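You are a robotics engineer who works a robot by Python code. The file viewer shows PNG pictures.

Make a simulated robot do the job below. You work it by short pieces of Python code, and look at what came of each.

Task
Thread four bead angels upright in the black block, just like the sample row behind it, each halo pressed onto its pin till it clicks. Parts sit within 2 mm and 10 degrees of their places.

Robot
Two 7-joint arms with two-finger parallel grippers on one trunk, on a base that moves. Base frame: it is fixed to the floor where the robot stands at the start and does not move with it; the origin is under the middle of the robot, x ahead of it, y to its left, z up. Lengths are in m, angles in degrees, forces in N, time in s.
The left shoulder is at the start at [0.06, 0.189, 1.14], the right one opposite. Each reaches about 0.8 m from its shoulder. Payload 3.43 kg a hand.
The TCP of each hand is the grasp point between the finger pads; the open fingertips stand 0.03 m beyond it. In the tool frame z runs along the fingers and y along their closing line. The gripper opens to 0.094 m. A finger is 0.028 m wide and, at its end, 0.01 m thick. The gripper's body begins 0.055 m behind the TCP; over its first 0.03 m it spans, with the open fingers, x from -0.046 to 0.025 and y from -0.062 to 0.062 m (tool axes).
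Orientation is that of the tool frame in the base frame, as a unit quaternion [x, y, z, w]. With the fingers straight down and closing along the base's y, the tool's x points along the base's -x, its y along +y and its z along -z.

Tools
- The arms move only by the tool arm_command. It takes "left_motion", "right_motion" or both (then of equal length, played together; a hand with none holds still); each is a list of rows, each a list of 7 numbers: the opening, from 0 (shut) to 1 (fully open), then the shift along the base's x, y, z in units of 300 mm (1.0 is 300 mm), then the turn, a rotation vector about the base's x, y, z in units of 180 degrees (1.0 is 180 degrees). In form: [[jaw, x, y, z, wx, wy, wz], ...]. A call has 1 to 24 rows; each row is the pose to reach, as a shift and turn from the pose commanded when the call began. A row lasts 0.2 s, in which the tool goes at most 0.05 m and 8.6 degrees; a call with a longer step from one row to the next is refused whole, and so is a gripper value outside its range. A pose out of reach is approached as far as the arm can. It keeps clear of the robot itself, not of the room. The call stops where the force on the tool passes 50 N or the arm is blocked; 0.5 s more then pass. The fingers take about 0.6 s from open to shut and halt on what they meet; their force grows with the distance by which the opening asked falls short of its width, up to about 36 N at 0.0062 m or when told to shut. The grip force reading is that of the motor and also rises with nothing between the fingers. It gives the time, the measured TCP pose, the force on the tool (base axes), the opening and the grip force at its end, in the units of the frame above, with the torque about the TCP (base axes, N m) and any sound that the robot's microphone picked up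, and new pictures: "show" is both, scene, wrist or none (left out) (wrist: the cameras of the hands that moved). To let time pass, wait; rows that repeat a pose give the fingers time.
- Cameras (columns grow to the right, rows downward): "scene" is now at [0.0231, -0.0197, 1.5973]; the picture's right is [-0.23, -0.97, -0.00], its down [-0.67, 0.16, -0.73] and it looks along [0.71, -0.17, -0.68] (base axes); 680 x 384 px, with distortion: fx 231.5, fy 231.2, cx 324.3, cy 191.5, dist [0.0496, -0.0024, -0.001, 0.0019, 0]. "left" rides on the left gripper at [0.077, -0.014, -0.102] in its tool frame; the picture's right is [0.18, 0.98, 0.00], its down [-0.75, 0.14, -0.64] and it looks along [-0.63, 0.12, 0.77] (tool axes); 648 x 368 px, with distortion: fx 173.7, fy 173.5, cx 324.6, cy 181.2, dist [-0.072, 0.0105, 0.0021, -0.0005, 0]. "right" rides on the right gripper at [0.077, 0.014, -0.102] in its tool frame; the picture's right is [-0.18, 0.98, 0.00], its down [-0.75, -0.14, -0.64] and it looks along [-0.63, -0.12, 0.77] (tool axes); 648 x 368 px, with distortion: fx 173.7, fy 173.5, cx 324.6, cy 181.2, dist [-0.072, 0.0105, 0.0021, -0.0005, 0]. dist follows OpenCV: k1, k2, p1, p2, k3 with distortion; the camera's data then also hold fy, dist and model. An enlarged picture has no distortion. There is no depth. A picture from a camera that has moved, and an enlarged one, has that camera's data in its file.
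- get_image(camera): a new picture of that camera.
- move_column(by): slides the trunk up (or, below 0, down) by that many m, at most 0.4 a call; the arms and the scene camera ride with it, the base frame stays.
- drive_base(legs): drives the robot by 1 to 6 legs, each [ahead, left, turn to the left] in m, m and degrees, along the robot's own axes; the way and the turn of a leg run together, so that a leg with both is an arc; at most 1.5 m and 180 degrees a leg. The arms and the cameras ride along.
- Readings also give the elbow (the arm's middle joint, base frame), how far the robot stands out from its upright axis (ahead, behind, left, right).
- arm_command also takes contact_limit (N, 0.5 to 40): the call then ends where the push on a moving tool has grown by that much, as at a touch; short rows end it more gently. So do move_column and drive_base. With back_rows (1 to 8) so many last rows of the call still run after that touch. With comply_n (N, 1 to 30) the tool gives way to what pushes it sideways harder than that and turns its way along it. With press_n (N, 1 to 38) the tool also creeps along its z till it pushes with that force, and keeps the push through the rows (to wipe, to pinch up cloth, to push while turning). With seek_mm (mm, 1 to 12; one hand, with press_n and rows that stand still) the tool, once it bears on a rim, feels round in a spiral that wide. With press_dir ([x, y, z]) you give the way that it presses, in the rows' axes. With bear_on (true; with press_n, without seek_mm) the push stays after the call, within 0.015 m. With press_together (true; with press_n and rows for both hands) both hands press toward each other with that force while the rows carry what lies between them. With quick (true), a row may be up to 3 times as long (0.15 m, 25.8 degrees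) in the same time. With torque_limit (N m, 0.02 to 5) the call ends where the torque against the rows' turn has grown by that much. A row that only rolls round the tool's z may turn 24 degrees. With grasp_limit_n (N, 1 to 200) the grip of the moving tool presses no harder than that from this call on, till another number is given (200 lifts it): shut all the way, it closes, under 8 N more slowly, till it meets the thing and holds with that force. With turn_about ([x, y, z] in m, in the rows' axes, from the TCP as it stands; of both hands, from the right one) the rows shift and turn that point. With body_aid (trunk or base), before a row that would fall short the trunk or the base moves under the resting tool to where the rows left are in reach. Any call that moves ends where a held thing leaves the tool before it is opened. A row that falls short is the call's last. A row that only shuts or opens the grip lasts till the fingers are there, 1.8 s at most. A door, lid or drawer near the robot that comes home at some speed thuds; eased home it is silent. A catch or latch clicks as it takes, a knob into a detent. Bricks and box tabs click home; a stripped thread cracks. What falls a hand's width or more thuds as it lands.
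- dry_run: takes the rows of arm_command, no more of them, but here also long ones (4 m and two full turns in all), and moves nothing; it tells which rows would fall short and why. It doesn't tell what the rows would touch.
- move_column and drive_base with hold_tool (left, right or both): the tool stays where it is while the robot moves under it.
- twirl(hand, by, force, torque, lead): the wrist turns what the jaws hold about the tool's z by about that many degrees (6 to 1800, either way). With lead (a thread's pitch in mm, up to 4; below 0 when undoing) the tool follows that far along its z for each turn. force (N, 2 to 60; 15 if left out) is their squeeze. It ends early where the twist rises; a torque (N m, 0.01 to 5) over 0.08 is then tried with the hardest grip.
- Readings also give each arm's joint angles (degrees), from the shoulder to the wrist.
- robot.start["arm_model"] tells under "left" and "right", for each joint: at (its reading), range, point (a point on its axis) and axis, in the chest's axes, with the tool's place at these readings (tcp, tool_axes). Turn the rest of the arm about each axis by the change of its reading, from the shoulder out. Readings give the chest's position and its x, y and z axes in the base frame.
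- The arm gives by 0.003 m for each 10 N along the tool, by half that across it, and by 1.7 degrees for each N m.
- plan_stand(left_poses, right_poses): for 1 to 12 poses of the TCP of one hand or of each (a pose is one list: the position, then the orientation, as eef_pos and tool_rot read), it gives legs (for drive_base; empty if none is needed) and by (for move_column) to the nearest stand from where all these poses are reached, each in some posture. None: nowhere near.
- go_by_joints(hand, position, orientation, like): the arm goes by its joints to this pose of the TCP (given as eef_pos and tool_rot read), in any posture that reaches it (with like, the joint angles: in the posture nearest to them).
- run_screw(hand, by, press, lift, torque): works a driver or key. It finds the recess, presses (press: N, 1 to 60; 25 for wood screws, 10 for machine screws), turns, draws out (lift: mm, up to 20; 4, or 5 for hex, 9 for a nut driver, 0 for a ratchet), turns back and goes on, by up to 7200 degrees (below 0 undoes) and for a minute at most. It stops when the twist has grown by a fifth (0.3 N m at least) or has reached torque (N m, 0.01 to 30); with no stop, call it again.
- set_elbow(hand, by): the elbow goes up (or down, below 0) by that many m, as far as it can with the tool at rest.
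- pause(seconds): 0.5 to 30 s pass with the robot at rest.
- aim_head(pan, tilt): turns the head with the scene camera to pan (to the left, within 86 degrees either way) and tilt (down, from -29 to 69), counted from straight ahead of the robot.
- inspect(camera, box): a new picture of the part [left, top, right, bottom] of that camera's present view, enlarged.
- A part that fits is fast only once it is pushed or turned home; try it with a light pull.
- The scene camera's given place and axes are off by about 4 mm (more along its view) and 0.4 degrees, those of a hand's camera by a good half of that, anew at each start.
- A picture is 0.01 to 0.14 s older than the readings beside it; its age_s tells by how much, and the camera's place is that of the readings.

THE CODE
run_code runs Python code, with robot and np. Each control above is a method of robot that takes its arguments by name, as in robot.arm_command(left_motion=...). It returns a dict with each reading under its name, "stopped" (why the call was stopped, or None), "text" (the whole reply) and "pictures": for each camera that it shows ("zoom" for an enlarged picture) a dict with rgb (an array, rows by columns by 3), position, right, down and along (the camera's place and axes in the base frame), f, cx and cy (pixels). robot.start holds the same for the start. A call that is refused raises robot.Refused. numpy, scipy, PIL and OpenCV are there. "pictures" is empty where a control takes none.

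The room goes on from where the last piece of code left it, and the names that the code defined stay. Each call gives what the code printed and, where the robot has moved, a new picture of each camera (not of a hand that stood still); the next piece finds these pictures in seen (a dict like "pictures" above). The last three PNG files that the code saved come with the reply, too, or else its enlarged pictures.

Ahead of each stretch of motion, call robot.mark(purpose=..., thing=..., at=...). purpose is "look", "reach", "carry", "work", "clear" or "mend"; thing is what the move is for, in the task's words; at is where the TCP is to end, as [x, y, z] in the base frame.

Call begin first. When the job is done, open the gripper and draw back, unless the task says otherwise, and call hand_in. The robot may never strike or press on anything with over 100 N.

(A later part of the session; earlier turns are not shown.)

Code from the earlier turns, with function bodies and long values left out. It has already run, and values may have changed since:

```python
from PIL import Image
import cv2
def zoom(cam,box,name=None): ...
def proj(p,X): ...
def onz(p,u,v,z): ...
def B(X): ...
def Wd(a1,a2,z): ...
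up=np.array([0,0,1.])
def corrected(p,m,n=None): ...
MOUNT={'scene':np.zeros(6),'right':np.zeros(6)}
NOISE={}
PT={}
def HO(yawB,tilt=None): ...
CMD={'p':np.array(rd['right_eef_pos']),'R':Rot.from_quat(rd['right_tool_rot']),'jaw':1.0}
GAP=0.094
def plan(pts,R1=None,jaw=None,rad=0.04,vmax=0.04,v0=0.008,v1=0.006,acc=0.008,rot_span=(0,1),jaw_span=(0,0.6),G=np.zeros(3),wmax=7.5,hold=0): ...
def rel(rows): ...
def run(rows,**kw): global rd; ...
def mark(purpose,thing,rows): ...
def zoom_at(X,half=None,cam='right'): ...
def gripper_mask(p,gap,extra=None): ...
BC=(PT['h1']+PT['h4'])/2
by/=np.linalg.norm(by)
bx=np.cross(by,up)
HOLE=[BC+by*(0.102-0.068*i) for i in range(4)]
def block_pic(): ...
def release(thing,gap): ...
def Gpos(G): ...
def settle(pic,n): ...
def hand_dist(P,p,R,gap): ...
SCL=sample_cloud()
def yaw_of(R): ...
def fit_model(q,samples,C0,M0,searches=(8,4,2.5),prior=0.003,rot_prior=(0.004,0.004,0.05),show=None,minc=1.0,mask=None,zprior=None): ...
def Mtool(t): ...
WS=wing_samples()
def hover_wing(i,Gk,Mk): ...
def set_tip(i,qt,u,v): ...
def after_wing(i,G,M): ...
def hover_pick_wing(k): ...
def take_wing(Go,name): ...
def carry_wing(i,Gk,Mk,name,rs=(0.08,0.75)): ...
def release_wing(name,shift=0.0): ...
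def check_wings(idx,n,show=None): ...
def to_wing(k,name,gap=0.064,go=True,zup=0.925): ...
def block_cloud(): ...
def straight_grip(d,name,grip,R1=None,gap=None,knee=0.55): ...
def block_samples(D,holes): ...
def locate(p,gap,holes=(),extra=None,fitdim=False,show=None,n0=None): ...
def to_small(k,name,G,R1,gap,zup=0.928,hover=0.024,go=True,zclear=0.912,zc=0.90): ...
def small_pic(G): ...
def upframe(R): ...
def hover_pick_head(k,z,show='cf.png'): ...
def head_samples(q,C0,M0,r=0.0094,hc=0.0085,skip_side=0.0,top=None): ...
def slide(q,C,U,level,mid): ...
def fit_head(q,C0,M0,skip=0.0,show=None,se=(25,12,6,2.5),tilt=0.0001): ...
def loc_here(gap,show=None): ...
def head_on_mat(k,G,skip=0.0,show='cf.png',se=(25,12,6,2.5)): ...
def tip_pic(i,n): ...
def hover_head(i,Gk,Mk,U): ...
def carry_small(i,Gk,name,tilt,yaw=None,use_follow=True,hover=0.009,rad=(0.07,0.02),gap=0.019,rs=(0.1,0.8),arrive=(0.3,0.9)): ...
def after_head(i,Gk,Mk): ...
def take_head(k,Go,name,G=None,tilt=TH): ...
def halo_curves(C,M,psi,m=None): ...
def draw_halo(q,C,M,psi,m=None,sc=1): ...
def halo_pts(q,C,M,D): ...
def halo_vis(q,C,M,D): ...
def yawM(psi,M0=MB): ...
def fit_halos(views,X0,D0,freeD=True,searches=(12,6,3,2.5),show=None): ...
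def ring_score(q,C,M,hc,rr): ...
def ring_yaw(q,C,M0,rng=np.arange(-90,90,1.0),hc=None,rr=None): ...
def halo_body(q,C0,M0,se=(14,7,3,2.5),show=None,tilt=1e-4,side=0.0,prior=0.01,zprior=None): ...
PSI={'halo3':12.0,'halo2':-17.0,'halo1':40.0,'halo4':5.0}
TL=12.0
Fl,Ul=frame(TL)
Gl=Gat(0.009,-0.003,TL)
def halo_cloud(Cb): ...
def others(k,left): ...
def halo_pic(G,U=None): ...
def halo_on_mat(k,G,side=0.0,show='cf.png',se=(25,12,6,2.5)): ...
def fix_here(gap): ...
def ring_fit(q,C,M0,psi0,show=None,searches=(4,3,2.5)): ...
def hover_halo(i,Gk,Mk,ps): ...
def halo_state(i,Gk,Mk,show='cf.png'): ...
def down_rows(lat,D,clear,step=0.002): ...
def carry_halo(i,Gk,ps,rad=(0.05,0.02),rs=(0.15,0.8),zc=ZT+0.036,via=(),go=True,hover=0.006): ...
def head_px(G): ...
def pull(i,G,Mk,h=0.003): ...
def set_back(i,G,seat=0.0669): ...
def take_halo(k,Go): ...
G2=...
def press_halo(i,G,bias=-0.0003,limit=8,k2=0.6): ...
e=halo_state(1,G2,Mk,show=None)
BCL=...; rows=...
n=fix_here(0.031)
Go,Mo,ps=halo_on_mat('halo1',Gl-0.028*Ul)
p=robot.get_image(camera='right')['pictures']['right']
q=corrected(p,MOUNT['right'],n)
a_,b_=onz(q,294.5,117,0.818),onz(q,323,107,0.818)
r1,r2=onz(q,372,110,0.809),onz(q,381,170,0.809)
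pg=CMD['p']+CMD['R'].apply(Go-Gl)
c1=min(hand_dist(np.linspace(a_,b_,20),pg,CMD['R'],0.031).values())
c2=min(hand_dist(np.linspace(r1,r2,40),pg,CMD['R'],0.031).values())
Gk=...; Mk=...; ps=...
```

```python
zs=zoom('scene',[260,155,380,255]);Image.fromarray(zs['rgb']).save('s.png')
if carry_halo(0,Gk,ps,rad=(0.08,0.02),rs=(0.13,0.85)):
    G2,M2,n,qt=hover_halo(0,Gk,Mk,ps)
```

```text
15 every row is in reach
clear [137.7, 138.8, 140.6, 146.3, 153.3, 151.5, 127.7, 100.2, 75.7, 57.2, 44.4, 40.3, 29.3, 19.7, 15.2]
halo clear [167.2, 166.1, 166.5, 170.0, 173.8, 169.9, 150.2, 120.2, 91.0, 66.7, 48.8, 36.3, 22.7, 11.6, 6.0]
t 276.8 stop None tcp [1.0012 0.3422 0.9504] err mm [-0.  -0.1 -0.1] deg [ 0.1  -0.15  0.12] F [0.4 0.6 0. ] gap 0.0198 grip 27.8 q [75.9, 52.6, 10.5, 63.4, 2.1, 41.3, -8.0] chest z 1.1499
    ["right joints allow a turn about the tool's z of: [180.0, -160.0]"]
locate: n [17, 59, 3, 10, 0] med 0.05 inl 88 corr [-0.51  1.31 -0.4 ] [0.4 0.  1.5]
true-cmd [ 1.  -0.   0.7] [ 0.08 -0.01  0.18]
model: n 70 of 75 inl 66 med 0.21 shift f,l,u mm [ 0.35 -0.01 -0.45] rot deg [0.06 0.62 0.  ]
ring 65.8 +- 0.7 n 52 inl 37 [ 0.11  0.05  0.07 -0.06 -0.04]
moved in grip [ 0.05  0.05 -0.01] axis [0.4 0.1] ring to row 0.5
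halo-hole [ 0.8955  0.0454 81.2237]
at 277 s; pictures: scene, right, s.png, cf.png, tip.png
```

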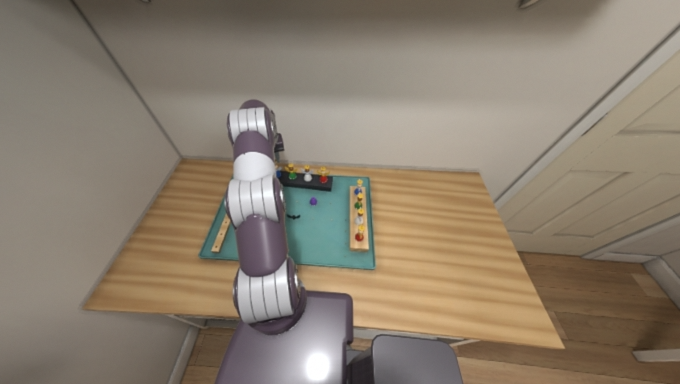

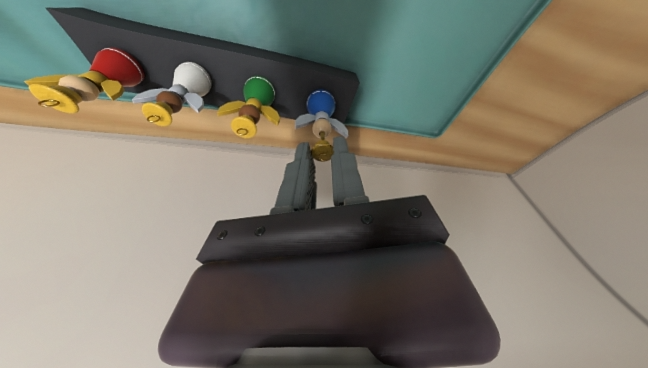

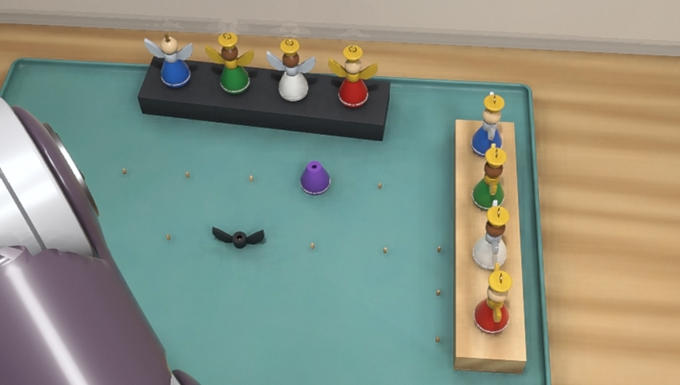

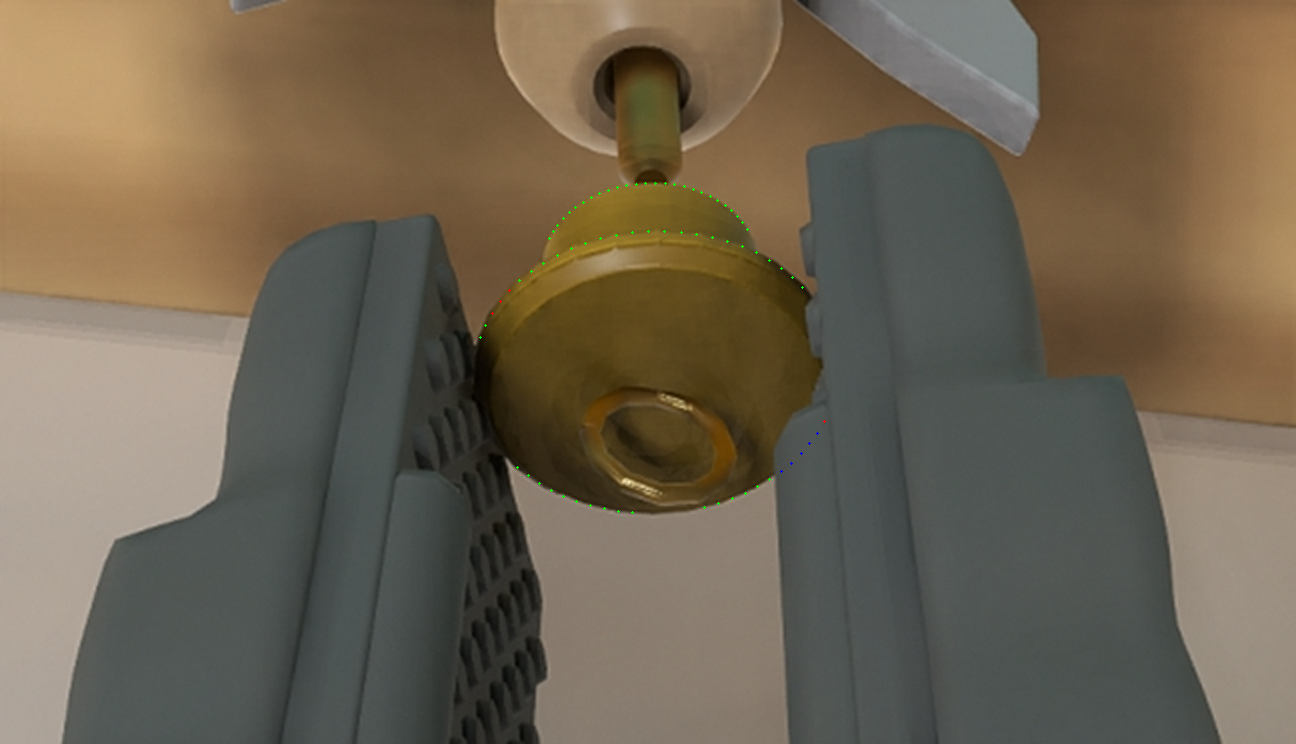

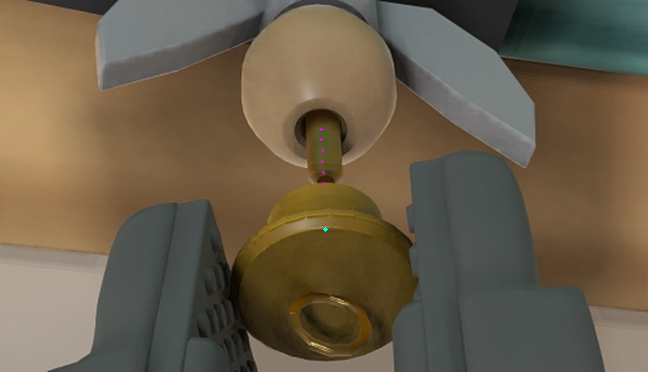

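```python
press_halo(0,G2,bias=0.0,k2=0.8)
halo_state(0,G2,Mk)
```

```text
pin-hole [-0.7195 -0.0624] shift [-1.615  -0.0863 -0.    ]
t 279.4 stop stopped in row 10 (right hand): the force on the tool changed by as much as was asked; the commanded pose now lies on the row's line, as far along as the tool got tcp [0.9987 0.342  0.9382] err mm [0. 0. 0.] deg [-0.02 -0.04 -0.06] F [ 0.5 -0.3  0.6] gap 0.0198 grip 28.2 q [75.9, 53.8, 11.2, 63.2, 2.0, 39.8, -7.9] chest z 1.1498
    ["right joints allow a turn about the tool's z of: [180.0, -160.0]", 'heard: snap', "stopped in row 10 (right hand): the force on the tool changed by as much as was asked; the commanded pose now lies on the row's line, as far along as the tool got"]
locate: n [22, 64, 7, 4, 0] med 0.05 inl 95 corr [ 0.88  0.64 -0.57] [ 0.7  0.3 -0.2]
true-cmd [ 2.3  0.7 -1.1] [-0.05 -0.13  0.  ]
model: n 69 of 75 inl 61 med 0.17 shift f,l,u mm [ 0.39 -0.03 -0.47] rot deg [ 0.6   0.66 -0.  ]
in grip (size based) [ 0.39 -0.03 -0.47] axis [ 0.5 -0.3]
halo-hole [-0.2444  0.4905 67.1484]
at 279 s; pictures: scene, right, cf.png
```

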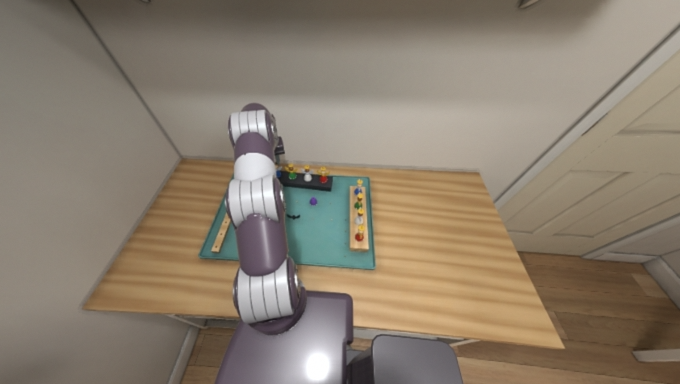

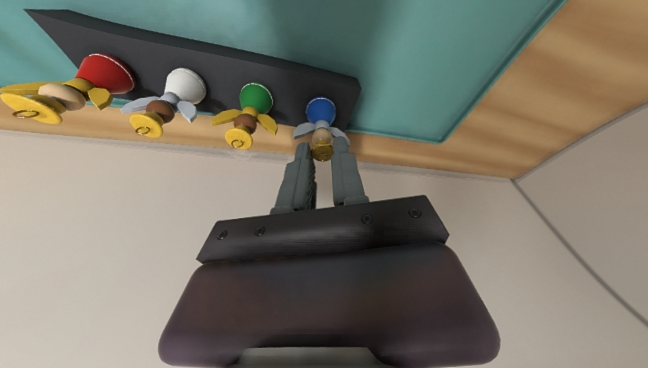

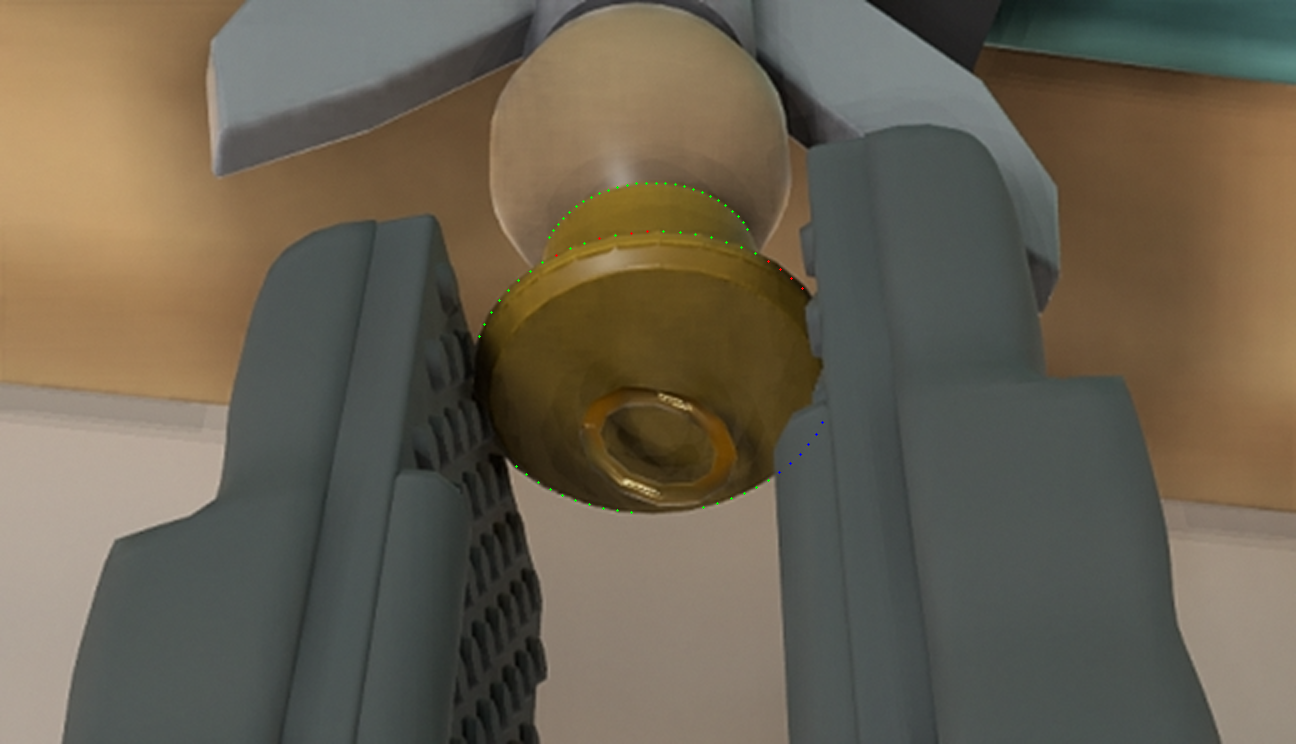

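```python
e=pull(0,G2,Mk,h=0.0035)
```

```text
t 280.1 stop None tcp [0.9988 0.3431 0.9406] err mm [-2.3  0.8 -0. ] deg [ 0.06 -0.02  0.05] F [-0.2 -0.1 -0.3] gap 0.0198 grip 27.3 q [75.9, 53.2, 11.2, 63.6, 2.1, 39.9, -7.9] chest z 1.1499
    ["right joints allow a turn about the tool's z of: [180.0, -160.0]"]
locate: n [21, 62, 10, 5, 0] med 0.04 inl 93 corr [ 0.71  0.67 -1.48] [ 1.2  0.1 -0.1]
true-cmd [-0.5  0.2 -0.8] [ 0.03 -0.02 -0.02]
model: n 69 of 75 inl 63 med 0.18 shift f,l,u mm [ 0.4  -0.04 -0.48] rot deg [ 0.5   0.66 -0.  ]
in grip (size based) [ 0.4  -0.04 -0.48] axis [ 0.5 -0.2]
halo-hole [-0.588   0.3296 69.8907]
at 280 s; pictures: scene, right, pull.png
```

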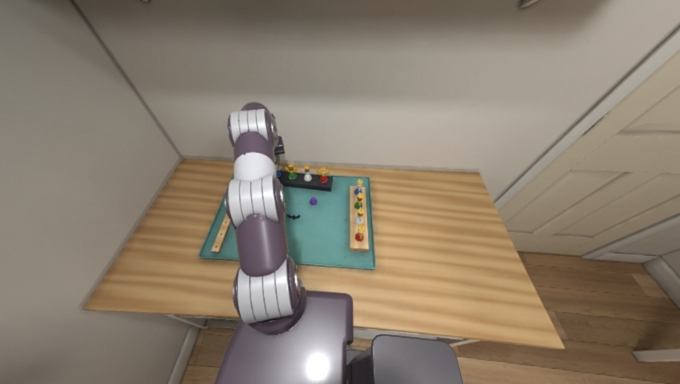

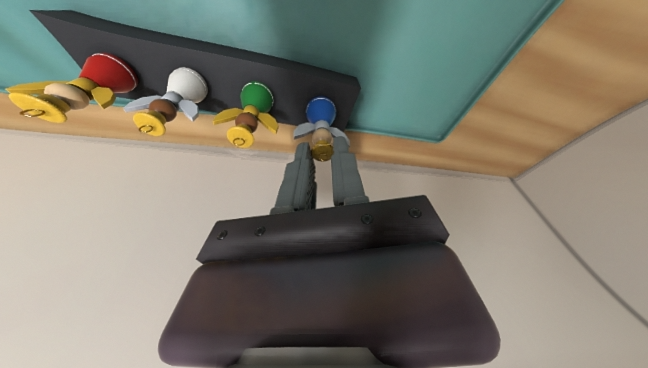

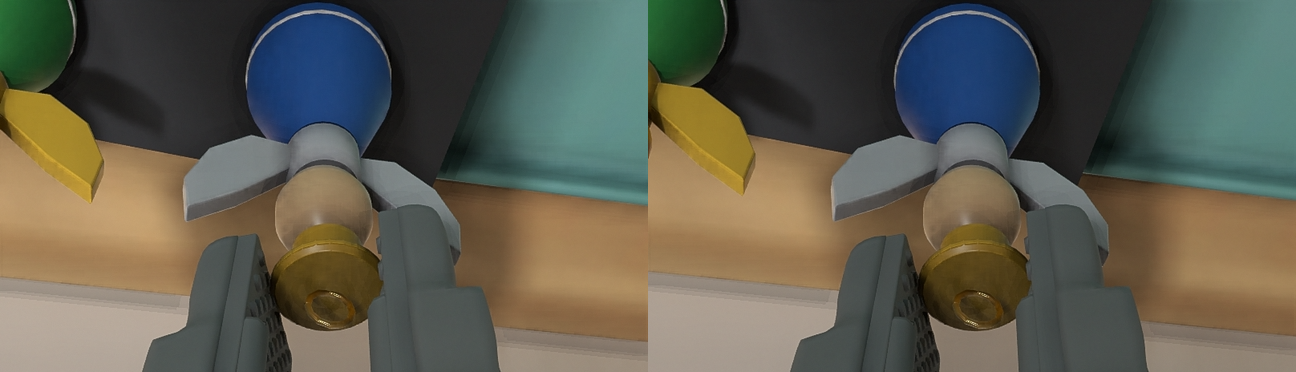

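```python
set_back(0,G2,0.0671)
e=halo_state(0,G2,Mk,show=None)
if e[2]<68.0:
    release('halo',0.031)
    BCL=np.r_[BCL,halo_cloud(np.r_[HOLE[0][:2],BC[2]+0.0669])]
    pic=block_pic();n=locate(pic,0.031);settle(pic,n);Image.fromarray(pic['rgb']).save('row.png')
    check_wings([0,1,2,3],n)
```

```text
t 281.0 stop None tcp [0.9993 0.341  0.9377] err mm [-1.3 -1.6  1.4] deg [-0.08 -0.04  0.06] F [ 0.8 -0.6  1.5] gap 0.0198 grip 27.9 q [75.9, 53.5, 11.4, 63.5, 2.0, 39.4, -7.9] chest z 1.1499
    ["right joints allow a turn about the tool's z of: [180.0, -160.0]"]
locate: n [22, 62, 11, 4, 0] med 0.05 inl 95 corr [ 0.42  0.84 -1.62] [ 0.8 -0.1  0.3]
true-cmd [-0.1 -0.1  0.7] [-0.04  0.03  0.02]
model: n 69 of 75 inl 63 med 0.17 shift f,l,u mm [ 0.4  -0.04 -0.47] rot deg [ 0.48  0.65 -0.  ]
in grip (size based) [ 0.4  -0.04 -0.47] axis [ 0.5 -0.2]
halo-hole [-0.7476  0.2151 66.9819]
t 281.6 stop None tcp [0.9986 0.3409 0.9366] err mm [-1.9 -1.6 -0.3] deg [-0.08  0.04  0.05] F [-0.   0.9  0.5] gap 0.0305 grip 0.0 q [75.9, 53.6, 11.4, 63.5, 2.0, 39.5, -7.9] chest z 1.1499
    ["right joints allow a turn about the tool's z of: [180.0, -160.0]"]
locate: n [22, 64, 10, 4, 0] med 0.06 inl 98 corr [ 0.41  0.87 -1.59] [ 0.8 -0.2  0.4]
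true-cmd [ 0.1 -0.3 -0.5] [-0.06  0.07  0.01]
model: n 86 of 118 inl 74 med 0.27 shift f,l,u mm [-0.3   0.23  0.52] rot deg [-0.34 -0.77  0.12]
  wing 0 offset [-0.3  0.2 36.5] yaw 0.1
model: n 102 of 118 inl 89 med 0.29 shift f,l,u mm [ 0.67 -0.16 -0.08] rot deg [-0.38  0.   -0.22]
  wing 1 offset [ 0.7 -0.2 35.9] yaw -0.2
model: n 93 of 118 inl 72 med 0.37 shift f,l,u mm [ 0.56 -1.12 -0.06] rot deg [-0.56  0.31  0.21]
  wing 2 offset [ 0.5 -1.2 35.9] yaw 0.2
model: n 98 of 118 inl 78 med 0.32 shift f,l,u mm [ 1.56 -2.57 -0.97] rot deg [-0.65  0.19  0.08]
  wing 3 offset [ 1.4 -2.7 35. ] yaw 0.1
at 282 s; pictures: scene, right, row.png
```

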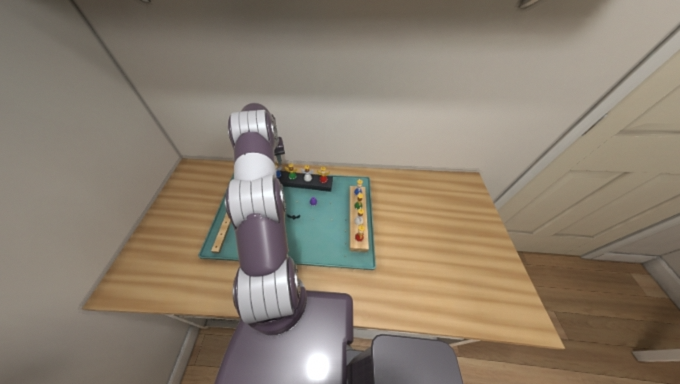

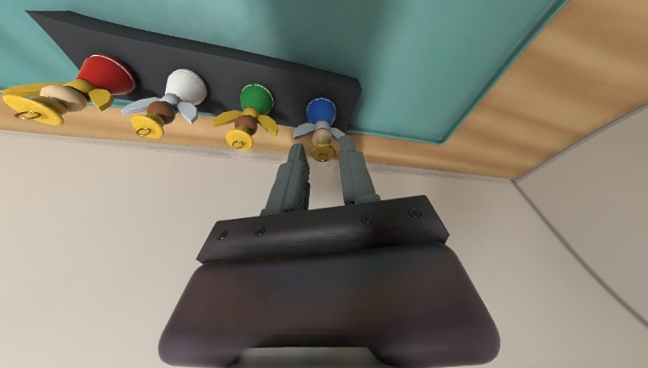

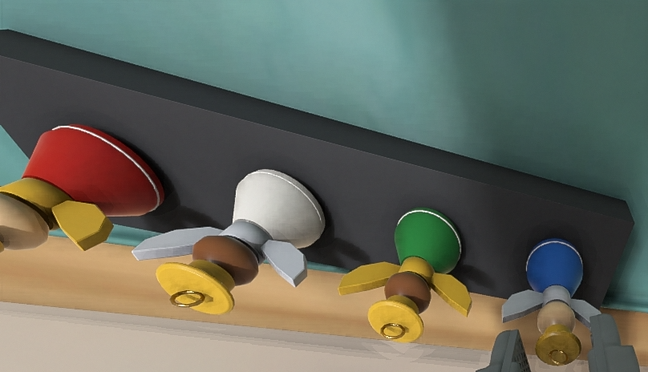

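```python
g0=Gpos(Gl);gend=Wd(0.91,0.26,1.02)
rows=plan([np.r_[g0[:2],0.955],gend],HO(2,TL),jaw=1.0,G=Gl,rad=[0.028],vmax=0.036,v0=0.006,v1=0.005,acc=0.006,rot_span=(0.2,0.9),jaw_span=(0.25,0.8))
txt=robot.dry_run(right_motion=rel(rows))['text'];print(len(rows),txt[:200])
cl=[float(min(hand_dist(np.r_[BCL,SCL],p_,R_,j*GAP).values())) for j,p_,R_ in rows];print(cl)
if 'every row' in txt and min(cl)>4:
    mark('clear','bead angels',rows);run(rows)
    pic=block_pic();n=locate(pic,0.094);settle(pic,n)
    z=zoom_at([np.r_[HOLE[0][:2],BC[2]]+0.04*by-0.03*bx,np.r_[HOLE[3][:2],BC[2]]-0.04*by-0.03*bx,np.r_[HOLE[0][:2],0.925]+0.035*by,np.r_[HOLE[3][:2],0.925]-0.035*by],4);Image.fromarray(cv2.resize(z['rgb'],None,fx=2,fy=2,interpolation=cv2.INTER_CUBIC)).save('row.png')
    check_wings([0,1,2,3],n)
    MBK=np.array([bx,by,up]).T
    for i in range(4):
        C0=np.r_[HOLE[i][:2],BC[2]+0.0669];zz=zoom_at([C0+0.021*up,C0-0.004*up],12);q=corrected(zz,MOUNT['right'],n)
        C,M=halo_body(q,C0,MBK,(14,7,3,2.5),zprior=0.0005);print('halo',i,np.round(B(C-HOLE[i])*1000,1),'ring to row',round(ring_fit(q,C,MBK,90)-90,1))
    zs=zoom('scene',[200,150,385,272]);Image.fromarray(zs['rgb']).save('s.png')
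```

```text
10 every row is in reach
[5.7, 14.0, 29.2, 49.3, 63.8, 83.0, 97.5, 109.0, 118.0, 123.4]
t 284.1 stop None tcp [0.9061 0.2589 1.0558] err mm [-2.1 -1.   0.6] deg [ 0.08 -0.36  0.04] F [ 0.4  0.4 -0.2] gap 0.0935 grip 0.1 q [82.0, 21.0, 16.5, 92.0, -2.0, 38.1, 7.4] chest z 1.1501
    ["right joints allow a turn about the tool's z of: [160.0, -180.0]"]
locate: n [14, 70, 22, 22, 0] med 0.05 inl 128 corr [ 0.03  2.07 -0.12] [1.8 0.  0.4]
true-cmd [-0.9  0.1  0.6] [ 0.08 -0.28 -0.02]
model: n 76 of 118 inl 67 med 0.28 shift f,l,u mm [ 0.07  0.47 -0.06] rot deg [-0.03  0.58  0.43]
  wing 0 offset [ 0.1  0.5 35.9] yaw 0.4
model: n 112 of 118 inl 98 med 0.3 shift f,l,u mm [ 1.95  0.5  -1.84] rot deg [-0.14 -0.14 -0.14]
  wing 1 offset [ 2.   0.4 34.2] yaw -0.1
model: n 101 of 118 inl 87 med 0.22 shift f,l,u mm [ 1.28 -0.21 -0.72] rot deg [-0.21 -0.01  0.  ]
  wing 2 offset [ 1.3 -0.3 35.3] yaw 0.0
model: n 100 of 118 inl 84 med 0.22 shift f,l,u mm [ 1.93 -0.91 -1.17] rot deg [-0.26  0.07  0.4 ]
  wing 3 offset [ 1.9 -1.1 34.8] yaw 0.4
model: n 60 of 96 inl 51 med 0.31 shift f,l,u mm [ 2.12  1.26 -3.42] rot deg [ 0.  0. -0.]
ring 89.3 +- 1.2 n 33 inl 30 [0.09 0.04 0.08 0.1  0.  ]
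halo 0 [ 2.2  1.1 63.5] ring to row -0.7
model: n 93 of 94 inl 80 med 0.31 shift f,l,u mm [ 1.45  0.21 -2.25] rot deg [-0.  0.  0.]
ring 89.3 +- 0.9 n 48 inl 41 [ 0.04 -0.02  0.04  0.01 -0.03]
halo 1 [ 1.5  0.1 64.6] ring to row -0.7
model: n 90 of 94 inl 80 med 0.24 shift f,l,u mm [-0.23  0.66  0.1 ] rot deg [-0.  0.  0.]
ring 89.7 +- 0.7 n 55 inl 54 [-0.01  0.04 -0.03 -0.    0.02]
halo 2 [-0.2  0.7 67. ] ring to row -0.3
model: n 81 of 97 inl 74 med 0.2 shift f,l,u mm [-0.76  1.09  1.04] rot deg [0. 0. 0.]
ring 91.3 +- 0.8 n 46 inl 44 [-0.11  0.03 -0.08 -0.02 -0.01]
halo 3 [-0.7  1.1 67.9] ring to row 1.3
at 284 s; pictures: scene, right, row.png, s.png
```

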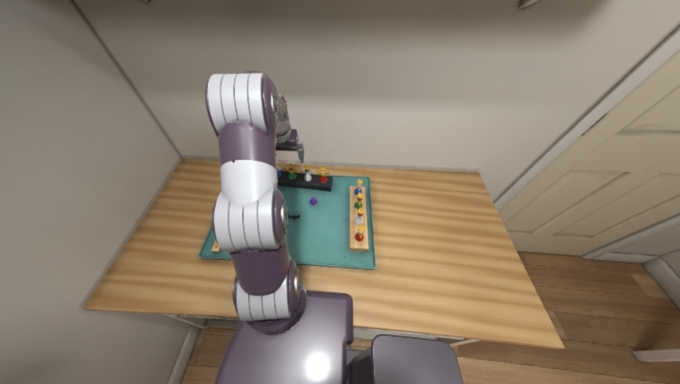

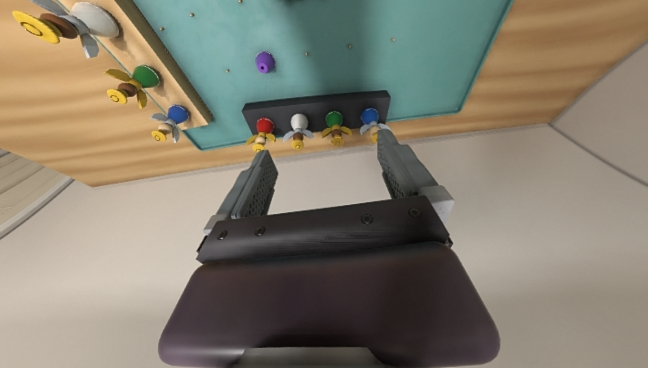

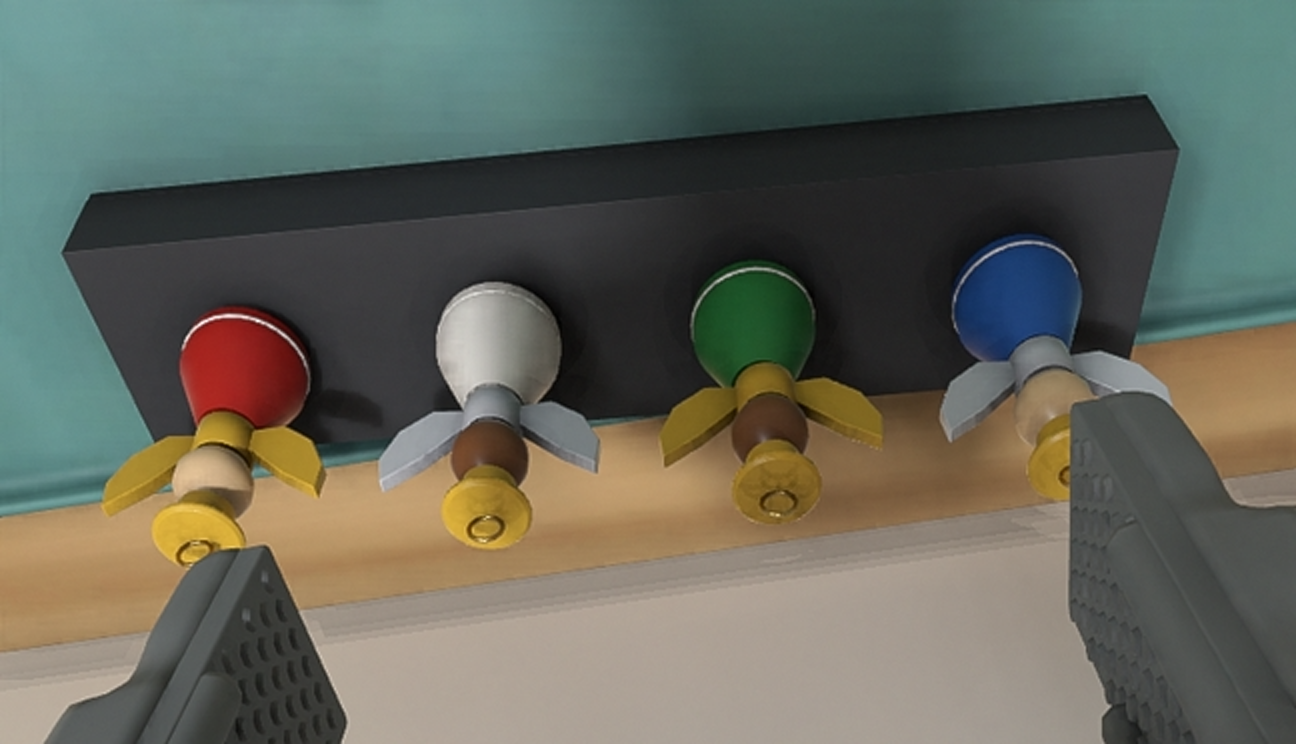

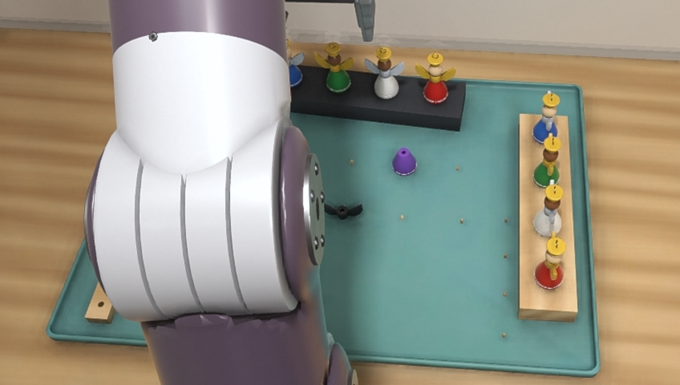

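```python
for i in range(4):
    C0=np.r_[HOLE[i][:2],BC[2]+0.0669];zz=zoom_at([C0+0.021*up,C0-0.004*up],12);q=corrected(zz,MOUNT['right'],n)
    C,M=halo_body(q,C0,MBK,(14,7,3,2.5),zprior=0.00002);print('halo',i,np.round(B(slide(q,C,up,C0,0.008)-HOLE[i])*1000,1))
    C0=np.r_[HOLE[i][:2],BC[2]+0.036];z=zoom_at([C0+0.03*by+0.027*up,C0-0.03*by+0.027*up,C0-0.008*bx],4);q=corrected(z,MOUNT['right'],n)
    C,M=fit_model(q,WS,C0,MBK,searches=(14,8,4,2.5),rot_prior=(0.01,0.01,0.15),zprior=0.00002,mask=gripper_mask(z,0.094));print('wings',i,np.round(B(C-HOLE[i])*1000,1))
zs=zoom('scene',[255,150,385,262]);q=corrected(zs,np.zeros(6),NOISE['s2']) if 'scene' not in MOUNT else corrected(zs,MOUNT['scene'],NOISE['s2']);im=zs['rgb'].copy()
for k in ('purple','black','Sblue','Sgreen','Swhite','Sred'):
    u,v=proj(q,PT[k]);cv2.drawMarker(im,(int(u),int(v)),(255,0,255),cv2.MARKER_CROSS,9,1)
Image.fromarray(cv2.resize(im,None,fx=2,fy=2,interpolation=cv2.INTER_CUBIC)).save('s.png')
```

```text
model: n 62 of 96 inl 45 med 0.62 shift f,l,u mm [-0.54  0.16 -0.  ] rot deg [-0.  0. -0.]
halo 0 [-0.5  0.2 66.9]
model: n 76 of 118 inl 68 med 0.25 shift f,l,u mm [ 0.04  0.44 -0.  ] rot deg [-0.06  0.54  0.42]
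wings 0 [ 0.1  0.4 36. ]
model: n 93 of 94 inl 65 med 0.46 shift f,l,u mm [-0.3   0.05 -0.  ] rot deg [-0.  0.  0.]
halo 1 [-0.3  0.1 66.9]
model: n 108 of 118 inl 87 med 0.45 shift f,l,u mm [ 0.73  0.41 -0.  ] rot deg [-0.54 -0.41 -0.54]
wings 1 [ 0.8  0.4 36. ]
model: n 91 of 94 inl 80 med 0.27 shift f,l,u mm [-0.15  0.64  0.  ] rot deg [-0.  0.  0.]
halo 2 [-0.1  0.7 66.9]
model: n 98 of 118 inl 85 med 0.25 shift f,l,u mm [ 0.8  -0.06 -0.  ] rot deg [-0.09 -0.09  0.12]
wings 2 [ 0.8 -0.1 36. ]
model: n 82 of 97 inl 74 med 0.32 shift f,l,u mm [0.03 0.57 0.  ] rot deg [-0.  0.  0.]
halo 3 [ 0.1  0.6 66.9]
model: n 103 of 118 inl 85 med 0.34 shift f,l,u mm [ 1.13 -0.37 -0.  ] rot deg [-0.03 -0.12  0.64]
wings 3 [ 1.1 -0.5 36. ]
at 284 s; pictures: s.png
```

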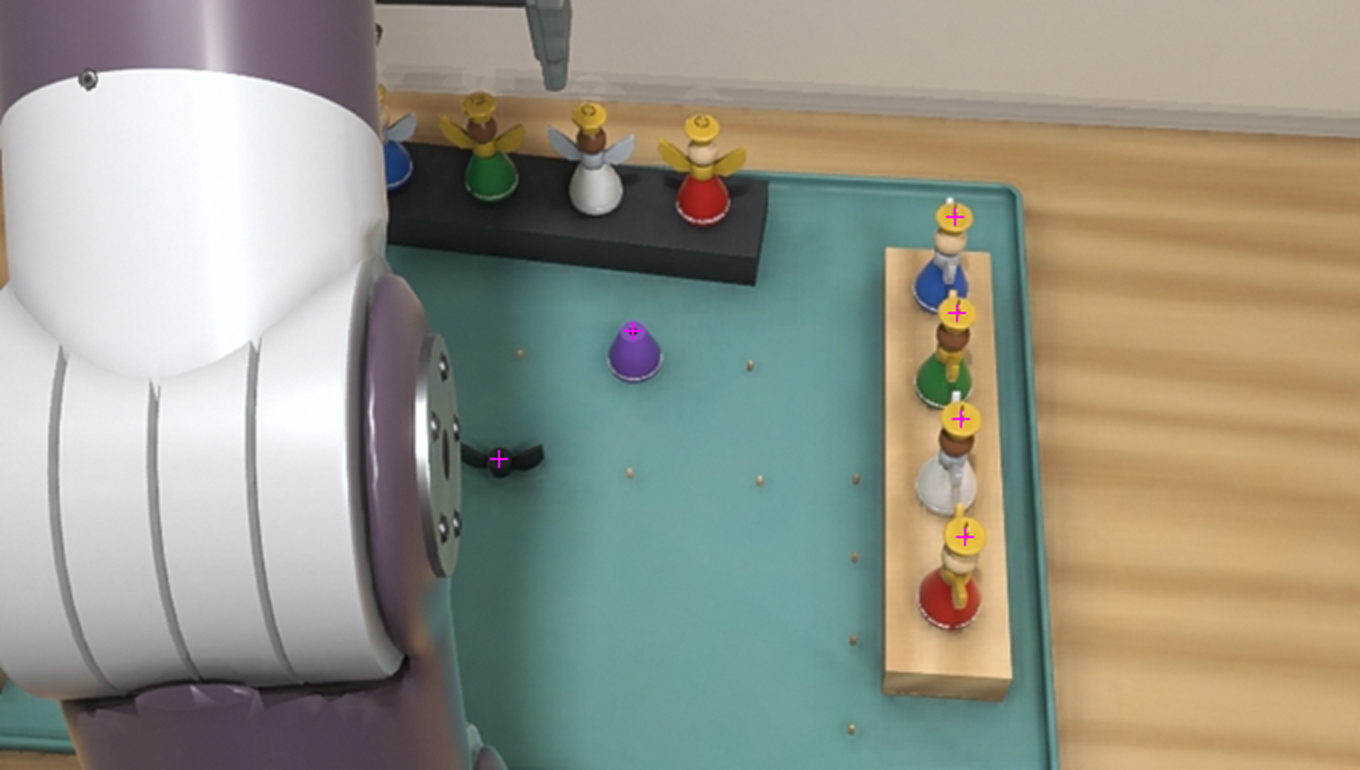

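Request:
hand_in()

```text
Handed in.
```

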